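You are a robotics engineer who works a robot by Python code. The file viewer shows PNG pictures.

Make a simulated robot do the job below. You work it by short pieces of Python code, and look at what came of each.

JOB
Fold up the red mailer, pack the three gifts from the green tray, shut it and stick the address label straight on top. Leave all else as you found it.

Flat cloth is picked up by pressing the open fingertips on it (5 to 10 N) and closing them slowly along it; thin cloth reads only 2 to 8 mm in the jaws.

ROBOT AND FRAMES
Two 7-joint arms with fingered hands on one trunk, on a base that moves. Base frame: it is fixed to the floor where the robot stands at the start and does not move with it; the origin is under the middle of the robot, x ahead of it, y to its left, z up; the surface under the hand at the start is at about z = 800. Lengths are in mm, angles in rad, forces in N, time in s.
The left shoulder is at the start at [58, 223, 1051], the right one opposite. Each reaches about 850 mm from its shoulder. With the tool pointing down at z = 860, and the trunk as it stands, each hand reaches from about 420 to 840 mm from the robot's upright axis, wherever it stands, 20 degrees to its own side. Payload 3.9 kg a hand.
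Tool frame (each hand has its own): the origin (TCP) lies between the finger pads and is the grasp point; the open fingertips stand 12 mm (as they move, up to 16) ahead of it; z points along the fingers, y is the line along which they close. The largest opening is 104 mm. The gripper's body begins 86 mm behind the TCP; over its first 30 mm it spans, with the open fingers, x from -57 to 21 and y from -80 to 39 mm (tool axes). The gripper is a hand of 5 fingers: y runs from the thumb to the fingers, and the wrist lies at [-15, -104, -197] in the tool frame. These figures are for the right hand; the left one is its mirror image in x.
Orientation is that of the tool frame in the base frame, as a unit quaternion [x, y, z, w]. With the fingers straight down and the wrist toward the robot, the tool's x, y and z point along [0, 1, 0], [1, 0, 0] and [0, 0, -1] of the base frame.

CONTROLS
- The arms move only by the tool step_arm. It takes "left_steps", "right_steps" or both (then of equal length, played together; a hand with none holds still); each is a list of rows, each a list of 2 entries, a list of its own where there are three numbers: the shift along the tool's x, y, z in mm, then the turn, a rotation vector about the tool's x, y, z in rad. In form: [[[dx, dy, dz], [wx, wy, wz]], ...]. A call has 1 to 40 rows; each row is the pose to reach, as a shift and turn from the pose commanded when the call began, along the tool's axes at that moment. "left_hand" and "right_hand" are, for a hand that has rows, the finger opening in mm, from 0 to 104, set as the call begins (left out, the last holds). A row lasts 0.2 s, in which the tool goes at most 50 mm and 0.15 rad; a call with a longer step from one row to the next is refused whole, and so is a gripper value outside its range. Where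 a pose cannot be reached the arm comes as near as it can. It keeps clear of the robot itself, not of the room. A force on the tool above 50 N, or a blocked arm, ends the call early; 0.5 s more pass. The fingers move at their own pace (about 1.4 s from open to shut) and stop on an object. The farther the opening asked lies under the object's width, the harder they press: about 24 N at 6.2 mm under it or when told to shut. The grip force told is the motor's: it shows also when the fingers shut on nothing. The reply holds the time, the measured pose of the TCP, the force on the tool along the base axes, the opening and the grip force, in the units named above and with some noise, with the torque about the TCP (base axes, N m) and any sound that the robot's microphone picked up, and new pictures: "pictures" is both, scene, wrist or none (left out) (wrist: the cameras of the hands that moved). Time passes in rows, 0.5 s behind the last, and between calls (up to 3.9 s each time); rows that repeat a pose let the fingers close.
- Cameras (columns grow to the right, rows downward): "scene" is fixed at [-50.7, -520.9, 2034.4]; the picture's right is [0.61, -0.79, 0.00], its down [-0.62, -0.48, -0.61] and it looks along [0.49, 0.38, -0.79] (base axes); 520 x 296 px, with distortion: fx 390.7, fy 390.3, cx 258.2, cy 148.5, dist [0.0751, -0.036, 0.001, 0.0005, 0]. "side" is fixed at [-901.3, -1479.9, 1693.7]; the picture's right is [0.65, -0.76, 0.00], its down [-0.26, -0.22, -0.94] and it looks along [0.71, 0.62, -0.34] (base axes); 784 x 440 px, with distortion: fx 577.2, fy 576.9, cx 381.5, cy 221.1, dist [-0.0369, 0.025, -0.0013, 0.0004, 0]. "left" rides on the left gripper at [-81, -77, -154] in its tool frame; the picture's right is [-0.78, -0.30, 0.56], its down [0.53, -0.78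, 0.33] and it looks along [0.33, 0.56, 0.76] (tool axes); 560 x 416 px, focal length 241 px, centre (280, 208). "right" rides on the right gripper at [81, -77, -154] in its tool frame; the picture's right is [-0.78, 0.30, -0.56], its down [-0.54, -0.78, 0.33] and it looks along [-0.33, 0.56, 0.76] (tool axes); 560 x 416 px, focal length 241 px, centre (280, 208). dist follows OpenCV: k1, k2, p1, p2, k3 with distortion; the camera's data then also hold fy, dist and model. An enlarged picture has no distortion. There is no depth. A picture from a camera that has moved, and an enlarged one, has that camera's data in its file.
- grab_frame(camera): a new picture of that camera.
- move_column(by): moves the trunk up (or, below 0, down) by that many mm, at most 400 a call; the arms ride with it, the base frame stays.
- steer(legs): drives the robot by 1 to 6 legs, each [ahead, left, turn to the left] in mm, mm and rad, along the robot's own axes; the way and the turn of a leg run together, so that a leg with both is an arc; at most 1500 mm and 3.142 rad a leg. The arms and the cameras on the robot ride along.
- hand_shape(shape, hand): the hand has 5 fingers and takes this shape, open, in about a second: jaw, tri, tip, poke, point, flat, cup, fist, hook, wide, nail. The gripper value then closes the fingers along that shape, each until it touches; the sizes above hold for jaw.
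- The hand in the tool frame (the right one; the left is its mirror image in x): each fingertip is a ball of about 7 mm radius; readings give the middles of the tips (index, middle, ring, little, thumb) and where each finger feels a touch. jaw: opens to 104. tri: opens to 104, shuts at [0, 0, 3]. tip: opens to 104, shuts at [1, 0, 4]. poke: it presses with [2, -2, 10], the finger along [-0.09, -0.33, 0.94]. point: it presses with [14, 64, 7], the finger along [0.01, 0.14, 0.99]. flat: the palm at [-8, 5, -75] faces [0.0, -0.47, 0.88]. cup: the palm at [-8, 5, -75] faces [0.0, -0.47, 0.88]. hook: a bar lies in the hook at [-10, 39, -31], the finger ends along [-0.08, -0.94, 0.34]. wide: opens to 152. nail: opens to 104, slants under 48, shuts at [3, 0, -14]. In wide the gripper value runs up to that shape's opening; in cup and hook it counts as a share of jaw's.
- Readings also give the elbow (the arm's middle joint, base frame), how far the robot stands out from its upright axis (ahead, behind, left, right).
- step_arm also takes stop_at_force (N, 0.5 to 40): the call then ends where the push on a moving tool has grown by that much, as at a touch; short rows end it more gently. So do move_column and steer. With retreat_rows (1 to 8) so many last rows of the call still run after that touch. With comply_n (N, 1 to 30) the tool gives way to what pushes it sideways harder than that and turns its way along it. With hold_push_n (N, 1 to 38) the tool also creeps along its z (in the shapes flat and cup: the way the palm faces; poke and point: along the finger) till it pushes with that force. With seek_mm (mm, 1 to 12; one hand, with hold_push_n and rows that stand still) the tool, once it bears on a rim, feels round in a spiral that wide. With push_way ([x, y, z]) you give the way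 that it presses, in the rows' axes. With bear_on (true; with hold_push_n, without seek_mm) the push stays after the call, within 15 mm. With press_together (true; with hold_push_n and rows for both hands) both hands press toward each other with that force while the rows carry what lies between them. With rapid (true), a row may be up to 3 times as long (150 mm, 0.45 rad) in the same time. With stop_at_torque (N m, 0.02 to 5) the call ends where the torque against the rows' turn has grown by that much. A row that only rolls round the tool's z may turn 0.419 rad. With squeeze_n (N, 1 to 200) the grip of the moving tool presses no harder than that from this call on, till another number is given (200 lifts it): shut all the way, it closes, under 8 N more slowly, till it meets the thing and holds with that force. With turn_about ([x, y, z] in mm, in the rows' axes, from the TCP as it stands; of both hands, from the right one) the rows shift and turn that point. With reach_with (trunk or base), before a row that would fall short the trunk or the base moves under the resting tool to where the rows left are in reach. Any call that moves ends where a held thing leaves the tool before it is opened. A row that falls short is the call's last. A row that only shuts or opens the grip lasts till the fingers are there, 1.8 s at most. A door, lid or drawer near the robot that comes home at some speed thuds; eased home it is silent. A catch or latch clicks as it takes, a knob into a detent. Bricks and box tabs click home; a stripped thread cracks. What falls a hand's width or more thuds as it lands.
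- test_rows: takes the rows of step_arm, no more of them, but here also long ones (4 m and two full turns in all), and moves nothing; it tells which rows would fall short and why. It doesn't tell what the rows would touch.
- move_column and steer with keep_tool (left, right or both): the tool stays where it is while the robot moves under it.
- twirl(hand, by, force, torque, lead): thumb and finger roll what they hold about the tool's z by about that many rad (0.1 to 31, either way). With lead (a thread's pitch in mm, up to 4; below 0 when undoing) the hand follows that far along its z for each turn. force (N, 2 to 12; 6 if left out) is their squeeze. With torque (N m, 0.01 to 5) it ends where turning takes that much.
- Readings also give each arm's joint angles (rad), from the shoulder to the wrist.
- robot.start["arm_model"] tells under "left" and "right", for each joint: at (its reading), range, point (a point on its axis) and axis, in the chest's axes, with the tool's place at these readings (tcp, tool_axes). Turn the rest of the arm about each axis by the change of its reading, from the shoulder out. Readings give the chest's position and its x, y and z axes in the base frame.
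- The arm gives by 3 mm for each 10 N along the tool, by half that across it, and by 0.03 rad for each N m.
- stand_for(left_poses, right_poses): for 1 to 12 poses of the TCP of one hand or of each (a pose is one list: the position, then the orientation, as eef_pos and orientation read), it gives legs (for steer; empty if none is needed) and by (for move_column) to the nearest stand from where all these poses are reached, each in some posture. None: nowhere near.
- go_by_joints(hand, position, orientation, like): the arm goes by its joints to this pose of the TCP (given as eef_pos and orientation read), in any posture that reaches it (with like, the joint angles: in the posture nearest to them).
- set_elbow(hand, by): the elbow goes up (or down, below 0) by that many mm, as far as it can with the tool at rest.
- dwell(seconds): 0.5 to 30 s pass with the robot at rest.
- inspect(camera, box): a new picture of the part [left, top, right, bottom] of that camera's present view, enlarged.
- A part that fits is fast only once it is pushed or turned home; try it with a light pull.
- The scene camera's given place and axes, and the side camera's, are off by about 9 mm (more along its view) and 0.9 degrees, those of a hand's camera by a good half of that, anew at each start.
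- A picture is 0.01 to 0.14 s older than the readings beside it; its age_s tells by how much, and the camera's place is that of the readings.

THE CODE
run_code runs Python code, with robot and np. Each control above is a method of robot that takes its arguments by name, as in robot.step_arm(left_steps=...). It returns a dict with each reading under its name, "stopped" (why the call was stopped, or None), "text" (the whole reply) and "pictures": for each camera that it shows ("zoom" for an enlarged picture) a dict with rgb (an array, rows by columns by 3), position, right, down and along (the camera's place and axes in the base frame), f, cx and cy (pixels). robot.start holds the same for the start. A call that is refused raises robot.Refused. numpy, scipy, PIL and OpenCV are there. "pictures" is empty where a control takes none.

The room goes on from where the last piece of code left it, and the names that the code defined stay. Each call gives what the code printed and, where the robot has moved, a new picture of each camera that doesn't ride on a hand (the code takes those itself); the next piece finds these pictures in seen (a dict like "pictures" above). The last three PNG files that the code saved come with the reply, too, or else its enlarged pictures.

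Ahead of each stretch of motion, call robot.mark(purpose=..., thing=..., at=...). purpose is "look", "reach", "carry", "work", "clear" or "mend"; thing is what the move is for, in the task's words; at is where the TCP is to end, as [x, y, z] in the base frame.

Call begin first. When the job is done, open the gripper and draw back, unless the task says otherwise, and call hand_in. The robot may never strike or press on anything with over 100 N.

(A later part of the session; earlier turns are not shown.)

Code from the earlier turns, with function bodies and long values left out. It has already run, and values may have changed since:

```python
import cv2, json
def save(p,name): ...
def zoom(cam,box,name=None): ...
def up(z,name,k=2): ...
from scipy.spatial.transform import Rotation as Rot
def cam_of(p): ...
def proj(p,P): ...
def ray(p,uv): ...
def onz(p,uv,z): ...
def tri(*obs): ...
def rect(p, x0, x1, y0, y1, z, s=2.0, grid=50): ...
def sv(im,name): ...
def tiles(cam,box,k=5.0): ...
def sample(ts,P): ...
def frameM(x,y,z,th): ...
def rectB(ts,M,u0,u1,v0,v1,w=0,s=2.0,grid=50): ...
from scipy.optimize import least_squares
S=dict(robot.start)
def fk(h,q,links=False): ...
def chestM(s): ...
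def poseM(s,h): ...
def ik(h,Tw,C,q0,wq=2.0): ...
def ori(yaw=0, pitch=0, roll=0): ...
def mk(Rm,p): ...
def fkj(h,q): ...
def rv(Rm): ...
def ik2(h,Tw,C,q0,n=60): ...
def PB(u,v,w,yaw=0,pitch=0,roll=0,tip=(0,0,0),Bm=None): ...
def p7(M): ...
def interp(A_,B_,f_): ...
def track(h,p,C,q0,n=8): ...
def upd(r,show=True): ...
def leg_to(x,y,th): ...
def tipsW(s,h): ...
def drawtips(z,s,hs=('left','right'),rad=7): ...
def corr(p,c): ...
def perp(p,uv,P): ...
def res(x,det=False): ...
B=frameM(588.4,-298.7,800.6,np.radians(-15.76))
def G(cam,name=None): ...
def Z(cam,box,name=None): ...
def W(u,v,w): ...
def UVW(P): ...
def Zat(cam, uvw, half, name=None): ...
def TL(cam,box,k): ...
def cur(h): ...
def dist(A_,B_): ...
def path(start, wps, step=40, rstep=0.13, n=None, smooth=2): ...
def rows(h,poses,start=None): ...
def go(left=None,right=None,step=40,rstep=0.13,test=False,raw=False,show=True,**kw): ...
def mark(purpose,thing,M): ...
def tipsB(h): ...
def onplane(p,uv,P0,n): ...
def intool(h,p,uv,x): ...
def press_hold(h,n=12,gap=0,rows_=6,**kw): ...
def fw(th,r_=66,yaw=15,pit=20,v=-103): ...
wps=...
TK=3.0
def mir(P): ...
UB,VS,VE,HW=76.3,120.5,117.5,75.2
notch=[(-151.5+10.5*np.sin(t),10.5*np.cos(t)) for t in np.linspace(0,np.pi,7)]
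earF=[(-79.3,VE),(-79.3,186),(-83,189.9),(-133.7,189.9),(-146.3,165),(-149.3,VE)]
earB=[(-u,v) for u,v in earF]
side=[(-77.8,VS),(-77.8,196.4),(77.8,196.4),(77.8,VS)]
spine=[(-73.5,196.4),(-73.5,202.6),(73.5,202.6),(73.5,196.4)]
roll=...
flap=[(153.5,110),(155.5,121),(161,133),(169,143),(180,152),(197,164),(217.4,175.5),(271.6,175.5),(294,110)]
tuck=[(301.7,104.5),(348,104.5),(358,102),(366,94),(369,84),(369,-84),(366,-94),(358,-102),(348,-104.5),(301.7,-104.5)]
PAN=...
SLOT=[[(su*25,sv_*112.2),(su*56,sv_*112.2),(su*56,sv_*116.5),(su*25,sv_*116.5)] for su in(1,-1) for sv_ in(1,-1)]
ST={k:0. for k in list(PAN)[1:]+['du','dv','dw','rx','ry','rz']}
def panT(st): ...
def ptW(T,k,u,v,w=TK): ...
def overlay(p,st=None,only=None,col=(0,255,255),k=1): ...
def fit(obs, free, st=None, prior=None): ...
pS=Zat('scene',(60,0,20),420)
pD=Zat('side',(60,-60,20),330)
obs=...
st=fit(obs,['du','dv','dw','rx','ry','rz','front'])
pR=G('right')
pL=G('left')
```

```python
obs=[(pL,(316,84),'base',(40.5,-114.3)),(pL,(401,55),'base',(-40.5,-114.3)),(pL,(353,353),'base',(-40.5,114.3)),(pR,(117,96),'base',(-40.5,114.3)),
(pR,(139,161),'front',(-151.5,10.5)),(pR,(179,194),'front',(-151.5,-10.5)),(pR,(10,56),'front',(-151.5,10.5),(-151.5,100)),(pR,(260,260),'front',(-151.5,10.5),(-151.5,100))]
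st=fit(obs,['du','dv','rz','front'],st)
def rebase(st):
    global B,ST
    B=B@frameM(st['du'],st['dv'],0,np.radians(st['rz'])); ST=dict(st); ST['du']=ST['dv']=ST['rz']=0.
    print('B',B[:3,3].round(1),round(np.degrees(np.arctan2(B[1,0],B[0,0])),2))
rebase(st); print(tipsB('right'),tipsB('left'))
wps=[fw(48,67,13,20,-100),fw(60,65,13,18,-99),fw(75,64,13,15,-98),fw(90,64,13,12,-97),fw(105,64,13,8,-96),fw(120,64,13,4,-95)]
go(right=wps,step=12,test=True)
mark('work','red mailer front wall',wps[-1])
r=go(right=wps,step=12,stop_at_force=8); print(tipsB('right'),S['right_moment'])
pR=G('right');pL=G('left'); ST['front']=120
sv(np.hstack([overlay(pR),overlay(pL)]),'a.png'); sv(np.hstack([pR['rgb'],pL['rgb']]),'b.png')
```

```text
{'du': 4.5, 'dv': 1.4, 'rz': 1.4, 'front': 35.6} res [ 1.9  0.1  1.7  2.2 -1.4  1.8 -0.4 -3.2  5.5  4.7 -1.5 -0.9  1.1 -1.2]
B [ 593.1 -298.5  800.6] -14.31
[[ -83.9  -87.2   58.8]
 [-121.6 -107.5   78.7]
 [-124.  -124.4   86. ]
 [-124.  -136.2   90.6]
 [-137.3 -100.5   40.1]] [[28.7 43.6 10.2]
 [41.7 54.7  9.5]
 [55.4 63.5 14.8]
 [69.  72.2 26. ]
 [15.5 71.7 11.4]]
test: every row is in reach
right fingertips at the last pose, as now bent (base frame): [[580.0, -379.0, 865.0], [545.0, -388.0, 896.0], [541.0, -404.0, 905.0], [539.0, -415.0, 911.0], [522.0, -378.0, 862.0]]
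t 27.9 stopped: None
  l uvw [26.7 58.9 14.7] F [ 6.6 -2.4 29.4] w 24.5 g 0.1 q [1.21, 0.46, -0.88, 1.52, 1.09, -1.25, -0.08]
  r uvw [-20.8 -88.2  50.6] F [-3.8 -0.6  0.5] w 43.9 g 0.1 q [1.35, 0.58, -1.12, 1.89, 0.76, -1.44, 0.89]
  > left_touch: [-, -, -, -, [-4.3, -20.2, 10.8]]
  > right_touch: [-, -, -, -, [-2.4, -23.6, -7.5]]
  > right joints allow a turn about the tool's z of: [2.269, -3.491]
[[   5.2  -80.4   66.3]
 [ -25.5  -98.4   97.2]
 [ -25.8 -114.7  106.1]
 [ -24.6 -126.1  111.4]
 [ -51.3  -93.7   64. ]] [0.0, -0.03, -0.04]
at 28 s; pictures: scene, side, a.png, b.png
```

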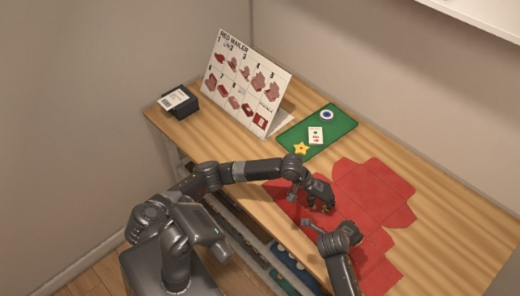

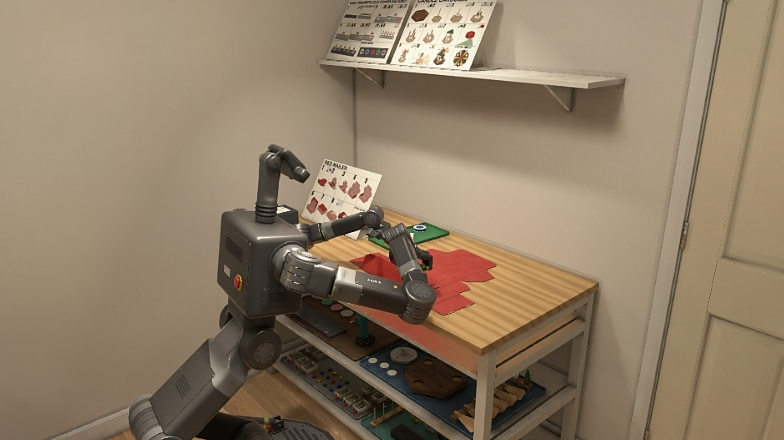

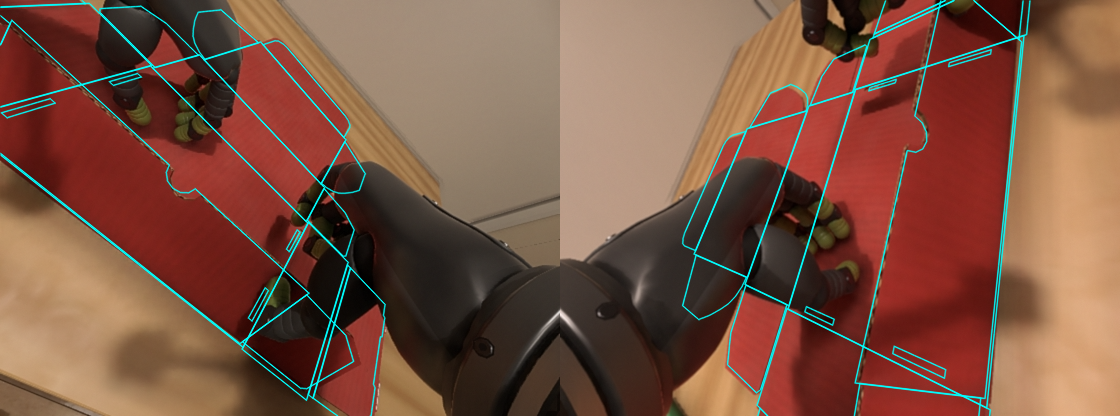

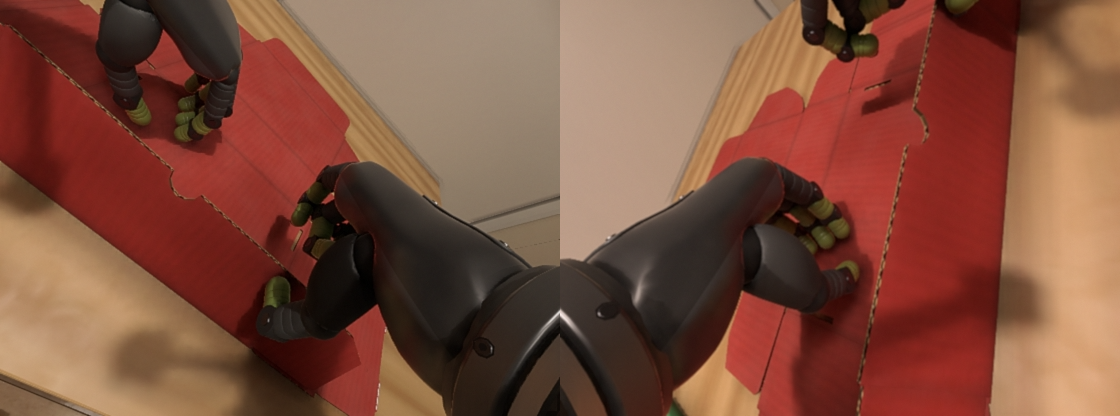

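```python
wps=[fw(105,66,13,10,-96),fw(85,68,13,18,-97)]
mark('clear','red mailer front wall',wps[-1])
r=go(right=wps,step=15); print(tipsB('right'),S['right_moment'])
pR=G('right');pL=G('left'); ST['front']=90
sv(np.hstack([overlay(pR),overlay(pL)]),'a.png'); sv(np.hstack([pR['rgb'],pL['rgb']]),'b.png')
```

```text
t 29.6 stopped: None
  l uvw [26.5 59.1 15. ] F [ 5.2 -2.  30. ] w 22.7 g 0.0 q [1.21, 0.46, -0.88, 1.52, 1.09, -1.25, -0.08]
  r uvw [-57.3 -90.8  61.9] F [-1.3  1.3  0.6] w 43.9 g 0.0 q [1.23, 0.7, -1.12, 2.19, 0.48, -1.4, 1.06]
  > left_touch: [-, -, -, -, [-4.3, -18.8, 12.5]]
  > right_touch: [-, -, -, -, [-1.8, -23.4, -8.7]]
  > right joints allow a turn about the tool's z of: [1.745, -4.014]
[[ -35.7  -84.2   83.8]
 [ -72.8 -104.   105.3]
 [ -75.1 -120.8  112.8]
 [ -75.1 -132.5  117.5]
 [ -90.   -96.9   67.3]] [0.02, 0.01, 0.0]
at 30 s; pictures: scene, side, a.png, b.png
```

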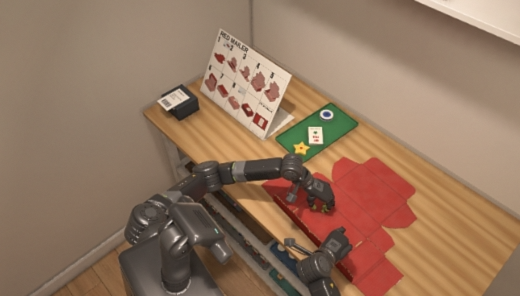

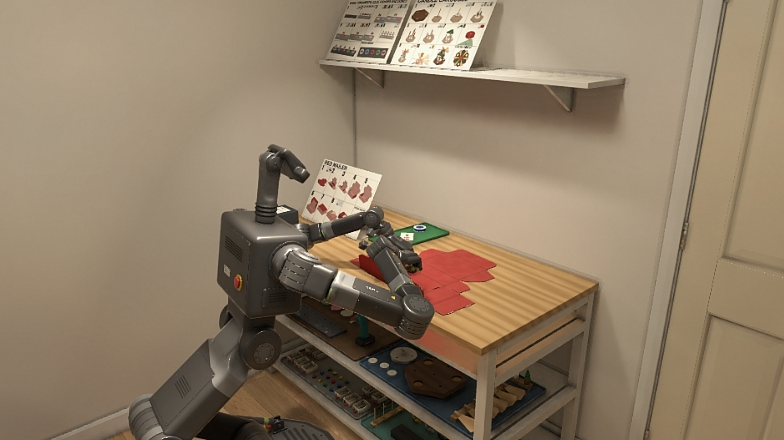

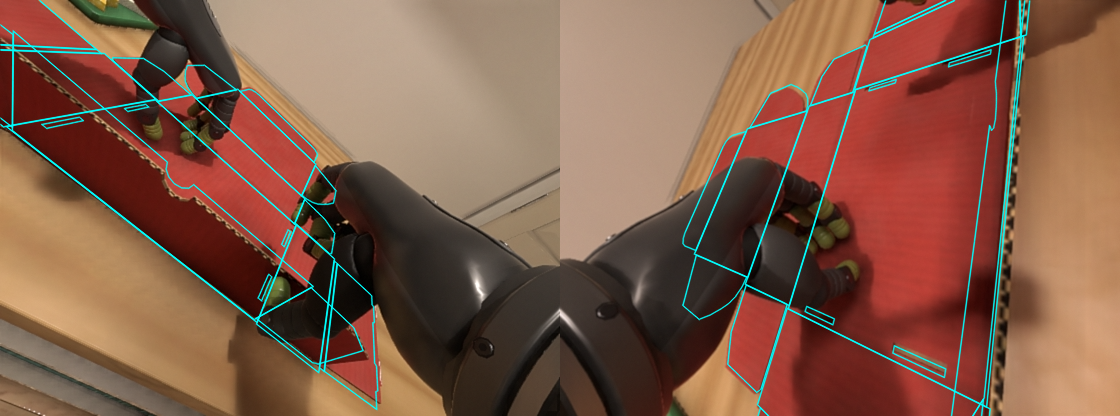

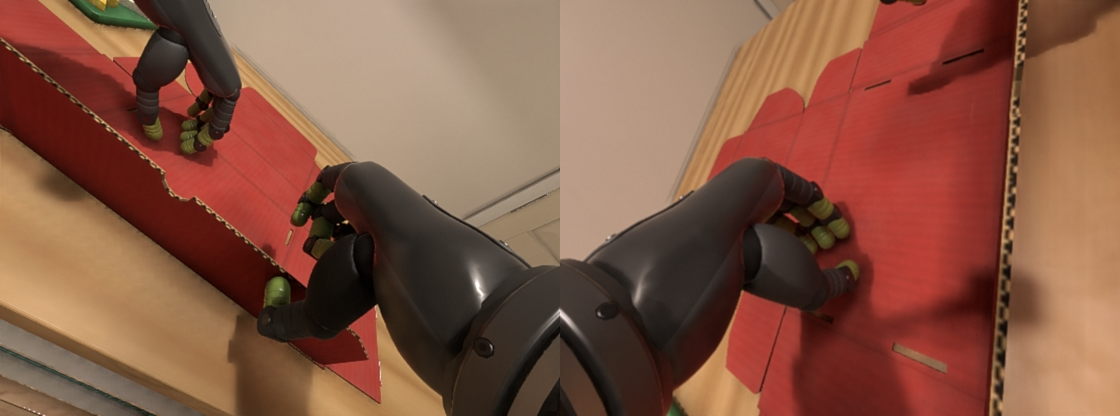

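```python
r=upd(robot.dwell(seconds=1.0)); print(S['right_moment'],S['right_force'])
```

```text
t 30.6 stopped: None
  l uvw [24.9 57.7 15.2] F [ 5.1 -2.4 30.2] w 22.6 g 0.0 q [1.21, 0.46, -0.88, 1.52, 1.09, -1.25, -0.08]
  r uvw [-57.5 -90.6  61.8] F [-2.6 -0.6 -0.9] w 44.0 g 0.0 q [1.23, 0.7, -1.12, 2.19, 0.48, -1.4, 1.06]
  > left_touch: [-, -, -, -, [-3.9, -20.3, 11.9]]
  > right_touch: [-, -, -, -, [-1.9, -24.3, -9.0]]
[-0.04, -0.01, -0.03] [-2.7, 0.1, -0.9]
at 31 s; pictures: scene, side
```

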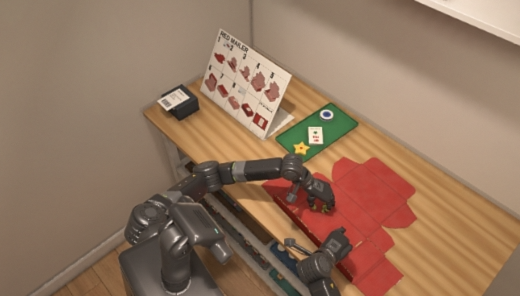

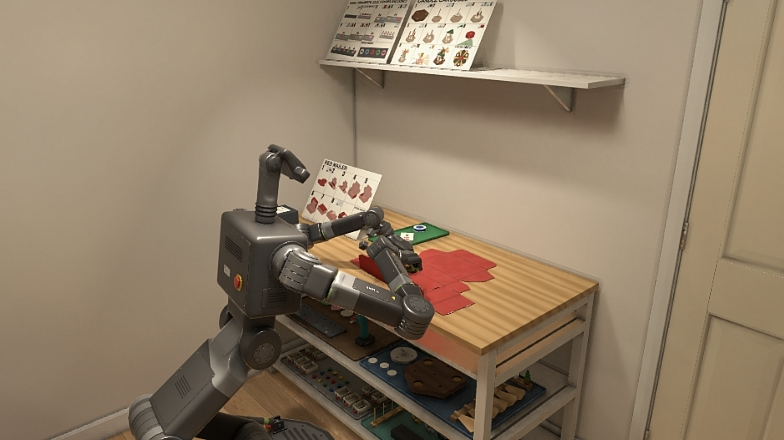

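```python
wps=[fw(70,68,13,19,-97),fw(55,68,13,20,-97)]
mark('clear','red mailer front wall',wps[-1])
P=path(cur('right'),wps,12); P+= [P[-1]]*4
r=go(right=P,raw=True); print(tipsB('right'),S['right_moment'])
pR=G('right');pL=G('left'); ST['front']=55
sv(np.hstack([overlay(pR),overlay(pL)]),'a.png'); sv(np.hstack([pR['rgb'],pL['rgb']]),'b.png')
```

```text
t 32.3 stopped: None
  l uvw [24.9 57.6 14.7] F [ 5.7 -0.8 29.7] w 23.9 g 0.0 q [1.21, 0.46, -0.88, 1.52, 1.09, -1.25, -0.08]
  r uvw [-88.2 -91.1  47.6] F [0.2 0.3 0.2] w 43.9 g 0.1 q [1.18, 0.74, -1.17, 2.31, 0.36, -1.42, 1.14]
  > left_touch: [-, -, -, -, [-3.9, -19.7, 11.3]]
  > right joints allow a turn about the tool's z of: [0.698, -4.189]
[[ -67.5  -84.6   70.3]
 [-105.3 -104.4   90.4]
 [-107.8 -121.3   97.7]
 [-108.  -133.   102.3]
 [-121.1  -97.2   51.8]] [0.02, 0.04, 0.01]
at 32 s; pictures: scene, side, a.png, b.png
```

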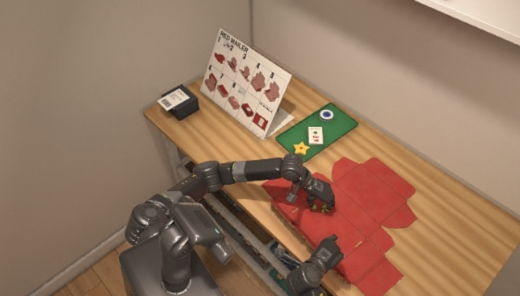

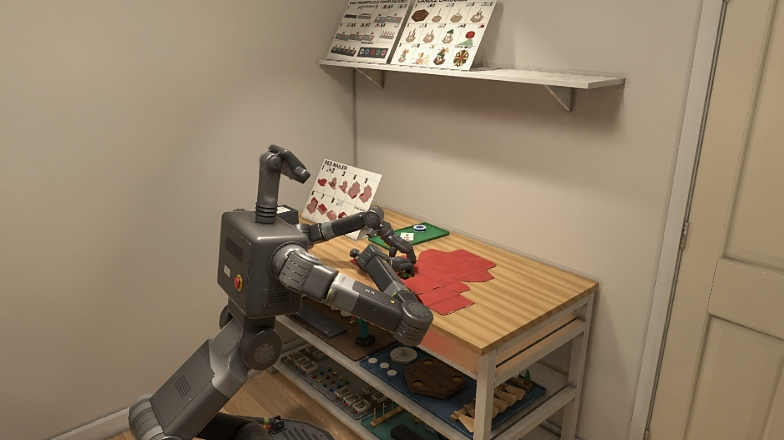

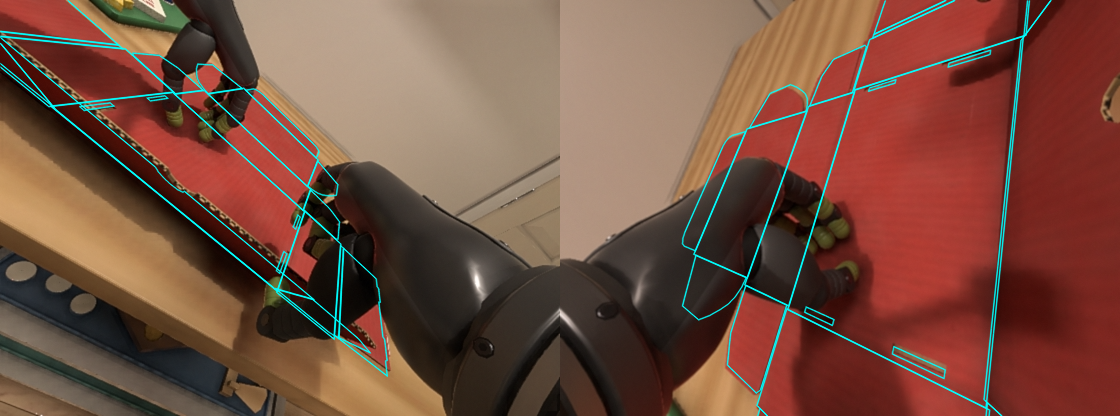

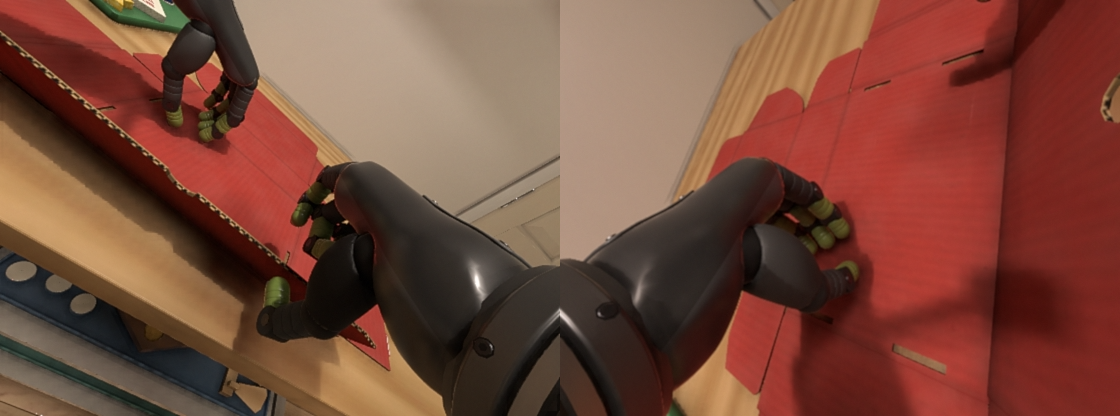

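```python
obs=[(pL,(316,86),'base',(40.5,-114.3)),(pL,(402,57),'base',(-40.5,-114.3)),(pL,(357,358),'base',(-40.5,114.3)),(pL,(430,350),'base',(-76.3,0),(-76.3,50)),(pL,(450,100),'base',(-76.3,0),(-76.3,50)),
(pR,(20,45),'front',(-151.5,10.5,1.5),(-151.5,100,1.5)),(pR,(260,243),'front',(-151.5,10.5,1.5),(-151.5,100,1.5)),(pR,(130,142),'front',(-151.5,10.5,1.5),(-151.5,100,1.5)),(pL,(542,103),'front',(-141,0))]
st=fit(obs,['du','dv','rz','front']); rebase(st)
z=Zat('left',(-76,60,5),25,'a.png'); z=Zat('scene',(-90,150,30),70); sv(overlay(z,k=2),'b.png')
```

```text
{'du': 2.3, 'dv': -2.1, 'rz': 1.5, 'front': 58.0} res [ 1.1 -0.2 -0.5  0.7  1.  -1.5 -0.8  0.2 -1.5 -0.5  1.6 -0.6  2. ]
B [ 594.8 -301.2  800.6] -12.82
at 32 s; pictures: a.png, b.png
```

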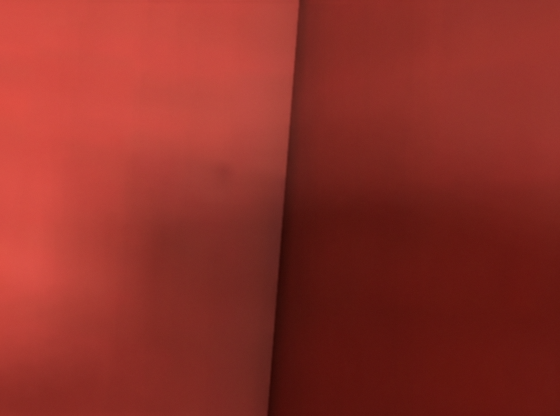

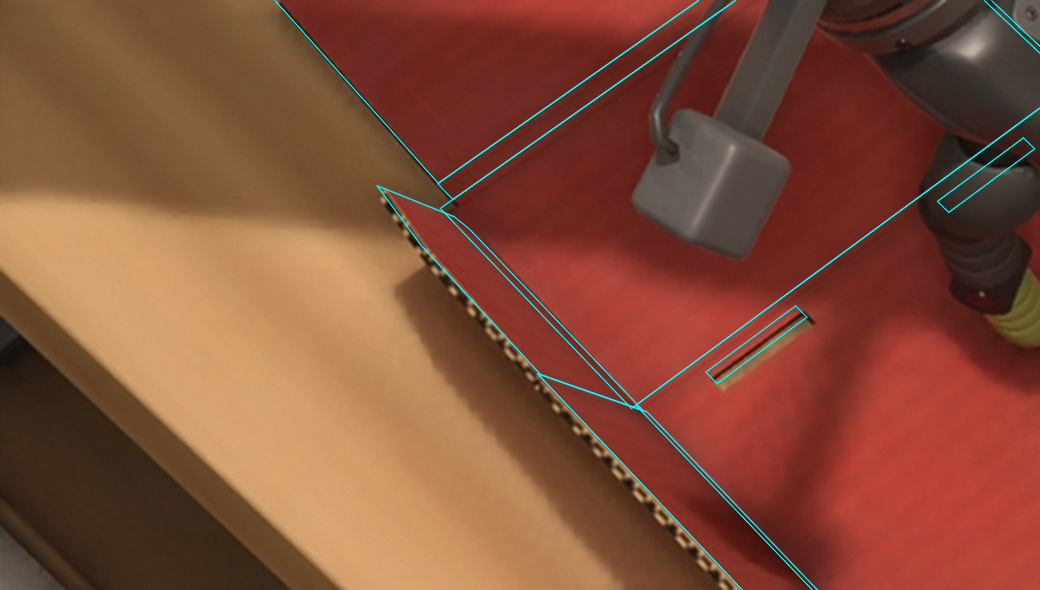

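```python
print(tipsB('left'))
wps=[fw(65,65,12,19,-95),fw(80,63,12,15,-93),fw(100,63,12,10,-91),fw(120,63,12,4,-90),fw(138,63,12,1,-90),fw(155,63,12,0,-90),fw(171,63,12,0,-90)]
P=path(cur('right'),wps,15); P+=[P[-1]]*5
go(right=P,raw=True,test=True)
mark('work','red mailer front wall',wps[-1])
r=go(right=P,raw=True); print(tipsB('right'),S['right_moment'])
pR=G('right');pL=G('left'); ST['front']=171
sv(np.hstack([overlay(pR),overlay(pL)]),'a.png'); sv(np.hstack([pR['rgb'],pL['rgb']]),'b.png')
```

```text
[[29.7 42.5 11.1]
 [43.4 51.7 11.3]
 [56.3 61.4 16. ]
 [70.  69.8 27.2]
 [13.6 72.5 12. ]]
test: every row is in reach
right fingertips at the last pose, as now bent (base frame): [[619.0, -384.0, 819.0], [586.0, -394.0, 852.0], [583.0, -410.0, 861.0], [582.0, -421.0, 867.0], [560.0, -384.0, 820.0]]
t 35.2 stopped: stopped in row 13 (right hand): the force on the tool passed its limit at 50 N (the readings are from after the stop); the commanded pose is now the measured one
  l uvw [31.  59.8 16.1] F [ 4.4 -0.7  9.9] w 23.5 g 0.0 q [1.22, 0.45, -0.88, 1.51, 1.09, -1.25, -0.09]
  r uvw [ 15.  -79.5  28.7] F [-4.5 -0.   7.6] w 43.9 g 0.1 q [1.37, 0.48, -1.12, 1.66, 0.82, -1.4, 0.76]
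  > left_touch: [-, -, -, -, [-6.6, -30.5, 12.6]]
  > right_touch: [-, -, -, -, [-2.9, -23.2, -7.7]]
  > right joints allow a turn about the tool's z of: [2.269, -2.094]
  > stops so far: 1, the hardest at 50 N
  > stopped in row 13 (right hand): the force on the tool passed its limit at 50 N (the readings are from after the stop); the commanded pose is now the measured one
[[  42.4  -71.6   41.9]
 [  14.4  -88.9   75.7]
 [  14.8 -105.1   84.8]
 [  16.4 -116.5   90.1]
 [ -12.8  -84.6   46. ]] [-0.01, 0.13, -0.03]
at 35 s; hardest force stop 50 N; pictures: scene, side, a.png, b.png
```

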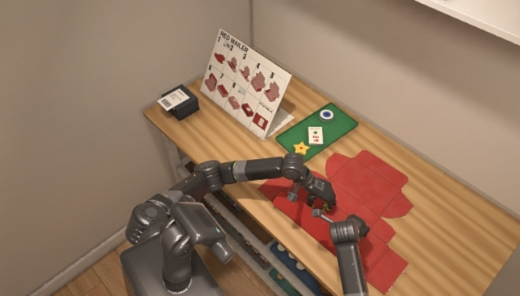

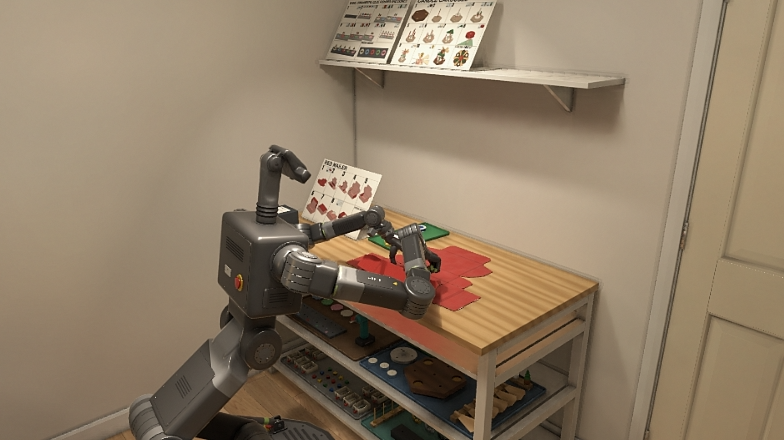

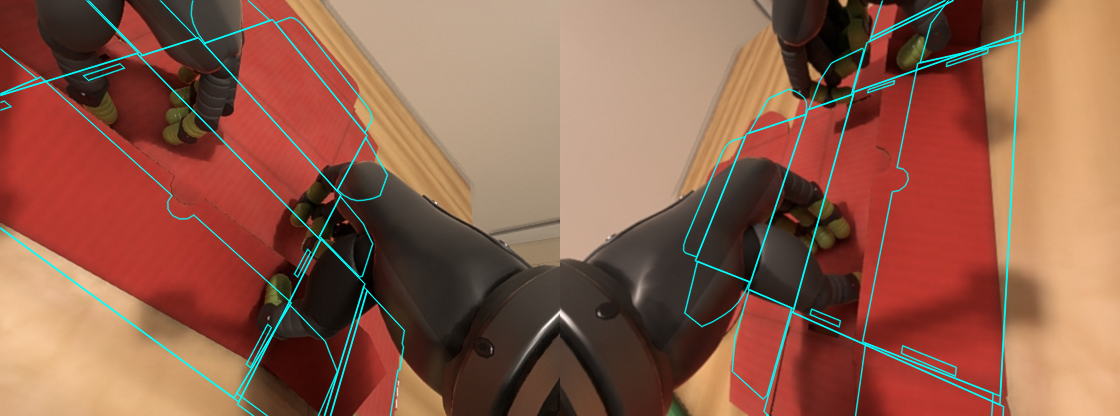

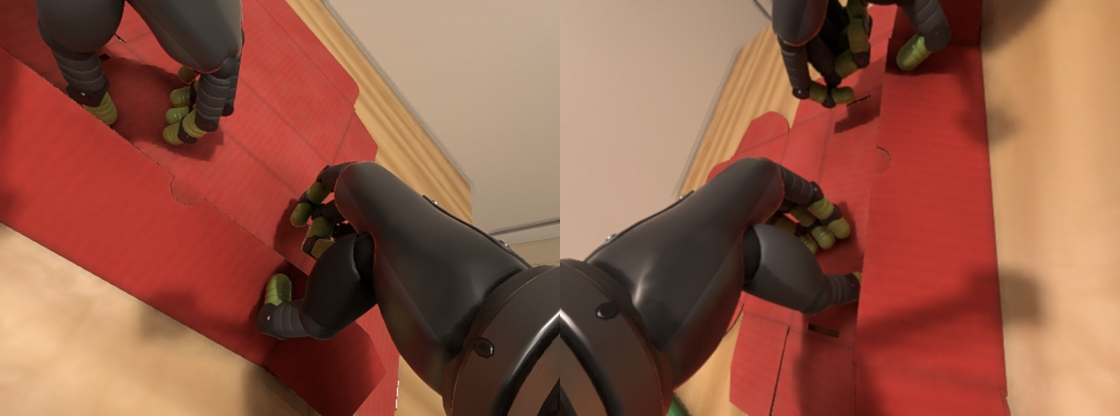

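```python
pS=Zat('scene',(120,0,0),330); save(pS,'c.png')
obs=[(pL,(263,331),'base',(40.5,114.3)),(pL,(299,99),'base',(40.5,-114.3)),
(pR,(20,46),'front',(-151.5,10.5,0),(-151.5,100,0)),(pR,(260,246),'front',(-151.5,10.5,0),(-151.5,100,0)),(pR,(175,177),'front',(-151.5,10.5,0)),(pR,(202,200),'front',(-151.5,-10.5,0)),
(pL,(317,146),'front',(-151.5,-10.5,0)),(pL,(316,174),'front',(-151.5,10.5,0)),(pL,(298,380),'front',(-151.5,10.5,0),(-151.5,100,0)),
(pL,(446,400),'base',(-77.5,0,1.5),(-77.5,50,1.5)),(pL,(423,60),'base',(-77.5,0,1.5),(-77.5,50,1.5)),(pR,(10,176),'base',(-77.5,0,1.5),(-77.5,50,1.5)),(pR,(240,323),'base',(-77.5,0,1.5),(-77.5,50,1.5))]
ST['front']=145
st=fit(obs,['du','dv','dw','rx','ry','rz','front'],prior={'dw':.5,'rx':1,'ry':1})
sv(np.hstack([overlay(pR,st),overlay(pL,st)]),'a.png'); sv(overlay(pS,st,k=2),'b.png')
z=Zat('left',(-60,118,10),45,'c.png')
```

```text
{'du': 19.4, 'dv': 4.8, 'dw': -5.8, 'rx': -1.3, 'ry': -1.4, 'rz': 5.9, 'front': 134.4} res [ -2.1  -4.9  -4.3   4.3  -4.6   3.   -1.3  -1.9   0.1  -2.3   0.3  -1.7
  -1.1  -1.5   3.5   7.8   5.7 -13.  -12.3]
at 35 s; pictures: a.png, b.png, c.png
```

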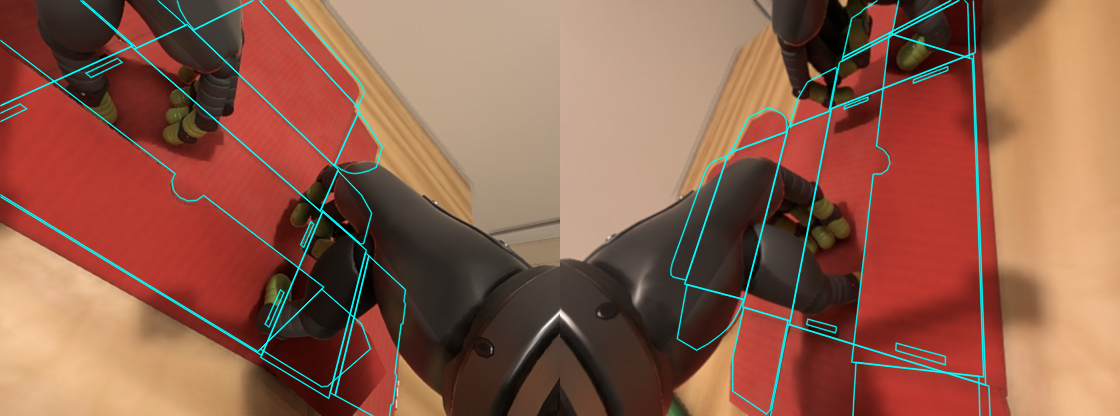

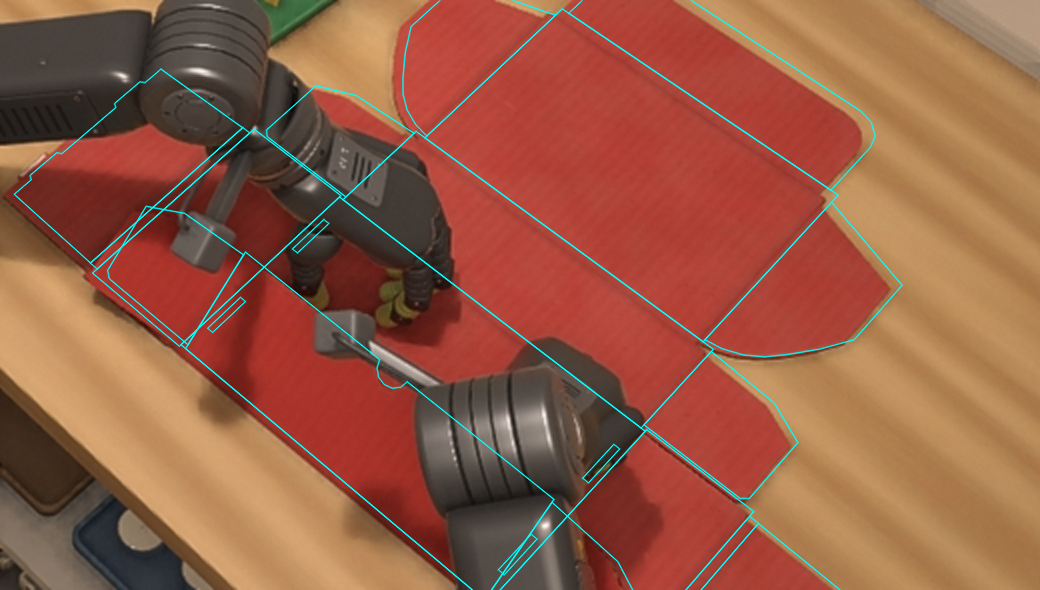

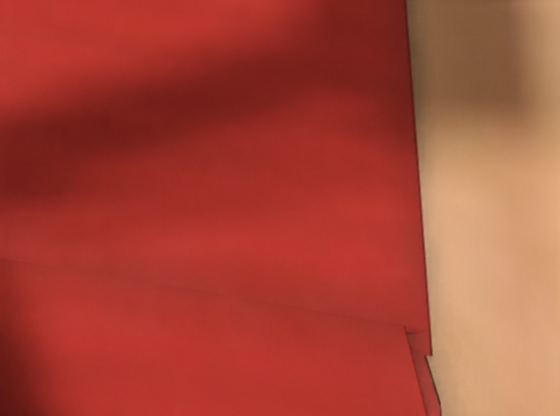

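```python
r=upd(robot.dwell(seconds=0.5)); print(tipsB('right')[4],tipsB('left'))
pR=G('right');pL=G('left'); pS=Zat('scene',(80,0,0),380)
sv(cv2.resize(pS['rgb'],None,fx=2,fy=2,interpolation=cv2.INTER_CUBIC),'a.png')
sv(np.hstack([pR['rgb'],pL['rgb']]),'b.png')
pD=Zat('side',(0,0,20),300,'c.png')
```

```text
t 36.0 stopped: None
  l uvw [27.8 61.4 16.5] F [ 0.2  1.3 10. ] w 21.6 g 0.1 q [1.22, 0.46, -0.88, 1.52, 1.09, -1.25, -0.09]
  r uvw [ 13.5 -78.2  29.5] F [-0.7 -1.   6. ] w 43.2 g 0.1 q [1.37, 0.48, -1.12, 1.66, 0.82, -1.4, 0.76]
  > left_touch: [-, -, -, -, [-5.6, -29.0, 12.5]]
  > right_touch: [-, -, -, -, [-1.9, -24.0, -6.9]]
  > stops so far: 1, the hardest at 50 N
[-14.6 -83.4  46.1] [[33.2 44.8 12.9]
 [47.  53.9 13.2]
 [59.9 63.5 18. ]
 [73.6 71.8 29.4]
 [11.2 80.2 10.4]]
at 36 s; pictures: scene, side, a.png, b.png, c.png
```

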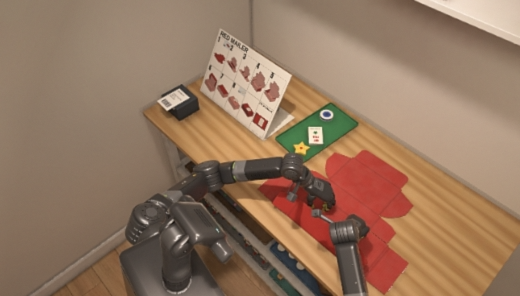

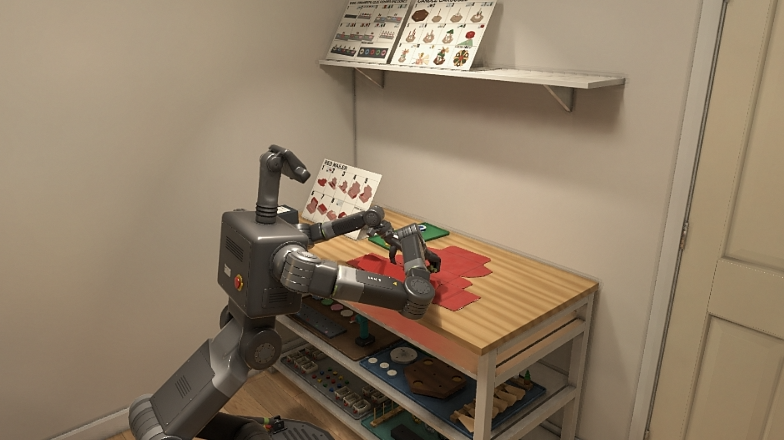

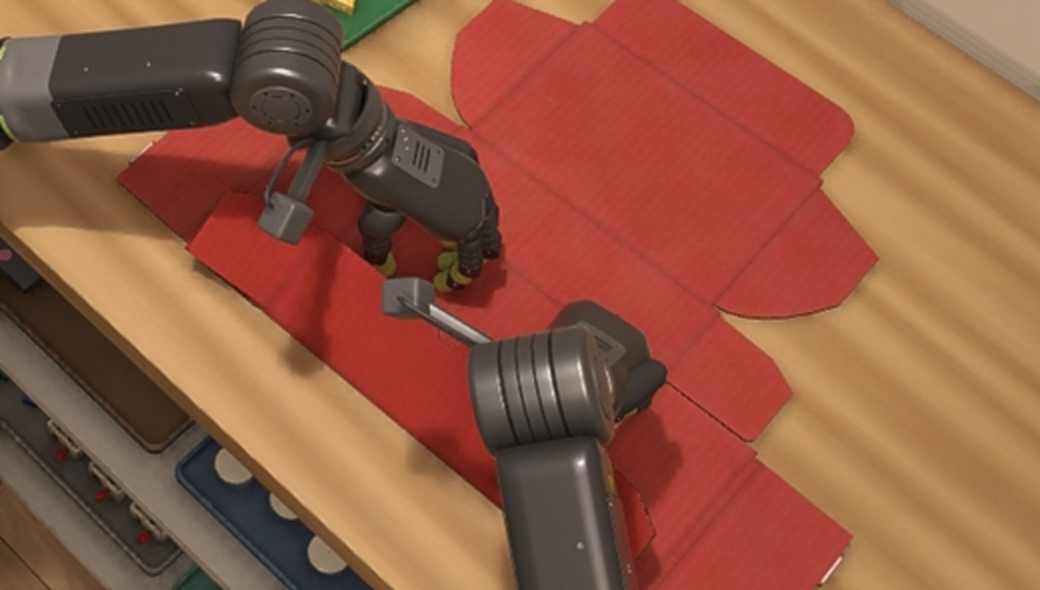

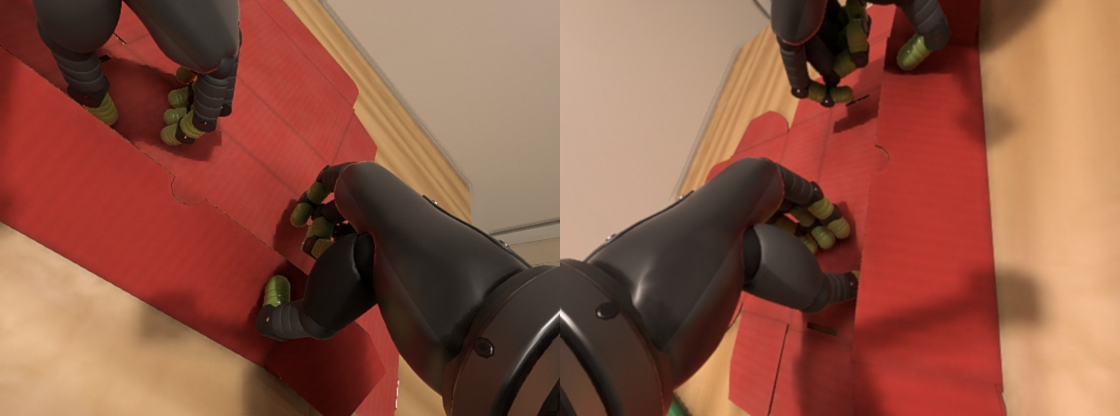

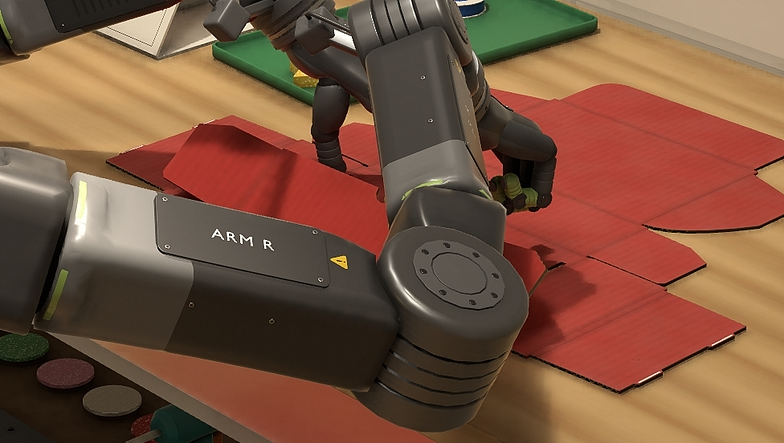

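```python
h2=lambda x,y:((x+.5)/2-.5,(y+.5)/2-.5)
obs=[(pL,(261,328),'base',(40.5,114.3)),(pL,(297,99),'base',(40.5,-114.3)),
(pS,h2(585,22),'lid',(301.7,110)),(pS,h2(822,181),'lid',(301.7,-110)),(pS,h2(878,258),'flapR',(271.6,-175.5)),(pS,h2(852,539),'rollR',(70.8,-275.3)),(pS,h2(117,178),'rollL',(-70.8,275.3)),
(pD,(746,327),'rollR',(70.8,-275.3)),(pD,(621,389),'rollR',(-70.8,-275.3)),
(pR,(20,54),'front',(-151.5,10.5,0),(-151.5,100,0)),(pR,(260,243),'front',(-151.5,10.5,0),(-151.5,100,0)),(pR,(176,176),'front',(-151.5,10.5,0)),(pR,(206,199),'front',(-151.5,-10.5,0)),
(pL,(315,145),'front',(-151.5,-10.5,0)),(pL,(314,173),'front',(-151.5,10.5,0)),(pL,(294,380),'front',(-151.5,10.5,0),(-151.5,100,0)),
(pL,(441,380),'front',(-76.3,0,0),(-76.3,50,0)),(pL,(420,60),'front',(-76.3,0,0),(-76.3,50,0)),(pR,(10,225),'front',(-76.3,0,0),(-76.3,50,0)),(pR,(240,326),'front',(-76.3,0,0),(-76.3,50,0))]
st=fit(obs,['du','dv','rz','front'])
sv(np.hstack([overlay(pR,st),overlay(pL,st)]),'a.png'); sv(overlay(pS,st,k=2),'b.png')
z=Z('right',[220,290,400,416]); sv(overlay(z,st,only=['front','earFR','sideR'],k=2),'c.png')
```

```text
{'du': 13.2, 'dv': 3.5, 'rz': 7.0, 'front': 144.0} res [  0.8  -1.2  -0.5   1.2   0.2  -2.6   1.   -1.2   0.9  -1.    1.1  -2.5
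  -0.7  -0.5   0.3  -0.8  -0.7   1.1  -1.4   3.    1.1  -0.1   0.3  -1.1
  -0.4  -0.7  -1.6  -1.5   2.8  -0.6   1.1   0.7 -14.4]
at 36 s; pictures: a.png, b.png, c.png
```

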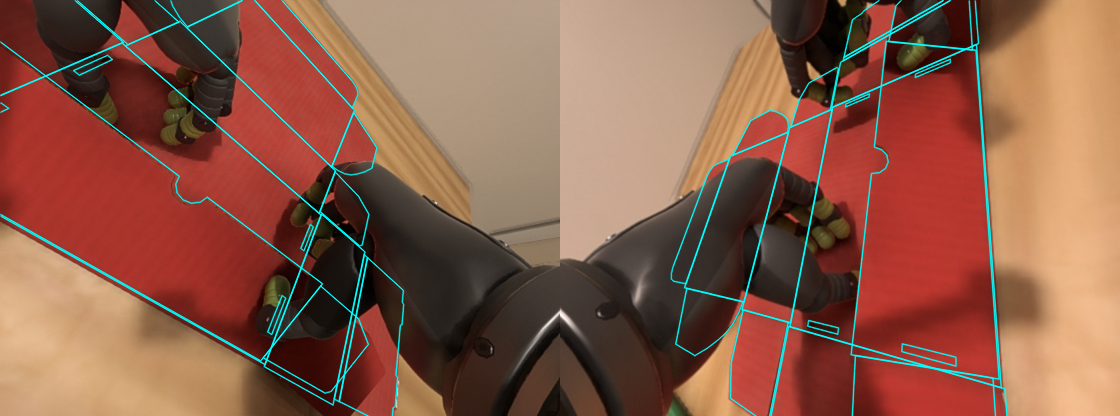

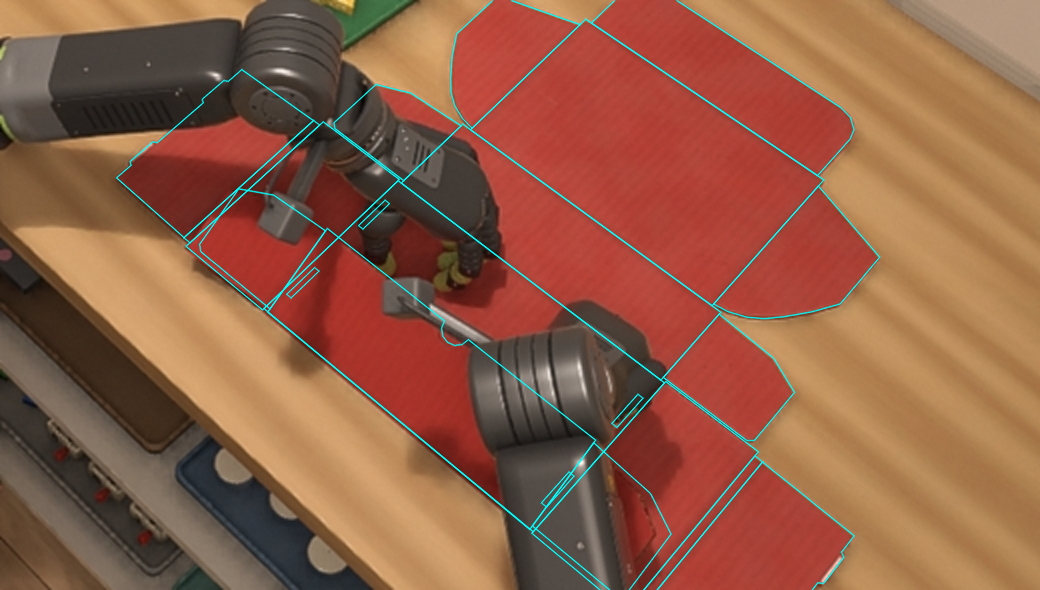

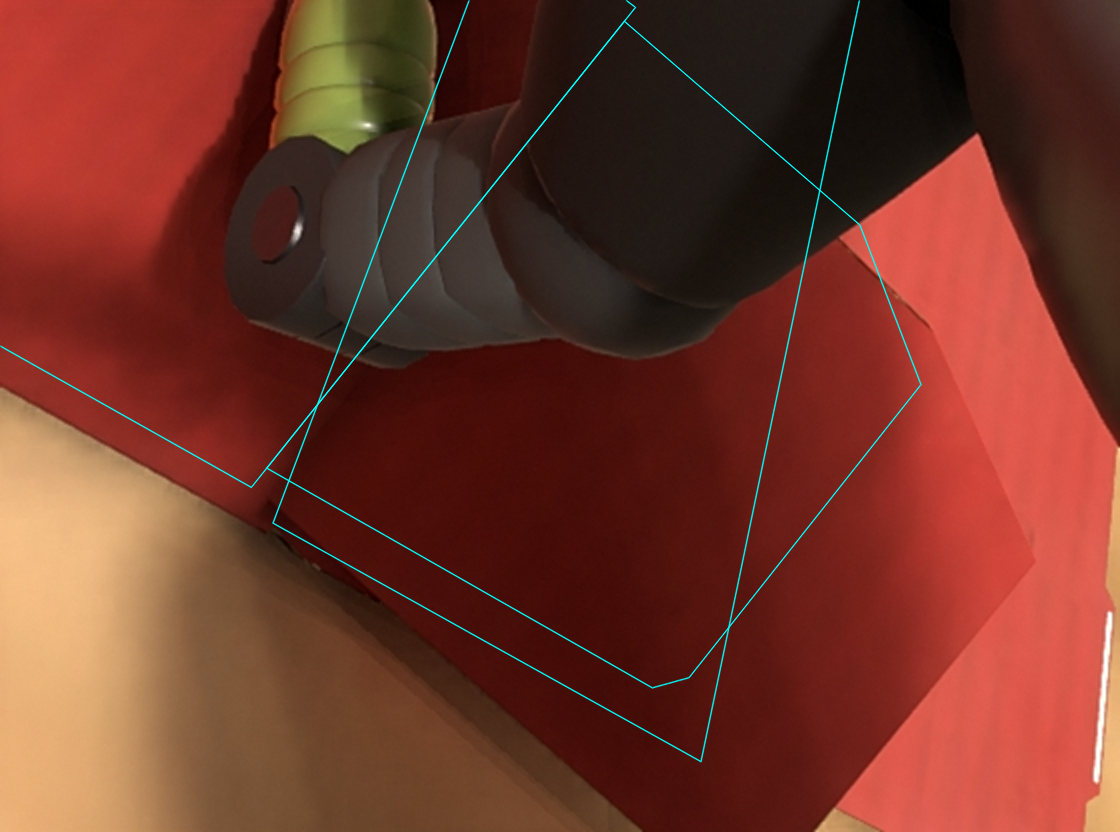

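```python
rebase(st); print(tipsB('right')[4])
wps=[fw(135,65,8,3,-85),fw(120,66,8,7,-87),fw(100,67,8,13,-90),fw(80,68,8,19,-92),fw(62,68,8,20,-94)]
P=path(cur('right'),wps,14); P+=[P[-1]]*3
mark('clear','red mailer front wall',wps[-1])
r=go(right=P,raw=True); print(tipsB('right'),S['right_moment'])
pR=G('right');pL=G('left'); ST['front']=75
sv(np.hstack([overlay(pR),overlay(pL)]),'a.png'); sv(np.hstack([pR['rgb'],pL['rgb']]),'b.png')
pS=Zat('scene',(-70,0,30),230); sv(overlay(pS,k=2),'c.png')
```

```text
B [ 608.4 -300.7  800.6] -5.86
[-38.1 -82.8  46.1]
t 39.2 stopped: None
  l uvw [20.  52.7 15.5] F [ 0.7 -3.   7. ] w 22.1 g 0.1 q [1.21, 0.46, -0.88, 1.52, 1.09, -1.25, -0.08]
  r uvw [-85.1 -91.9  48.9] F [-0.7 -0.1  0.7] w 43.3 g 0.0 q [1.16, 0.76, -1.09, 2.21, 0.45, -1.28, 1.0]
  > left_touch: [-, -, -, -, [-3.7, -20.0, 12.2]]
  > right joints allow a turn about the tool's z of: [0.873, -4.014]
  > stops so far: 1, the hardest at 50 N
[[ -63.7  -87.1   71.5]
 [-103.  -103.5   91.8]
 [-107.  -120.1   99.2]
 [-108.2 -131.7  103.9]
 [-118.2  -95.1   52. ]] [0.01, -0.02, -0.02]
at 39 s; pictures: scene, side, a.png, b.png, c.png
```

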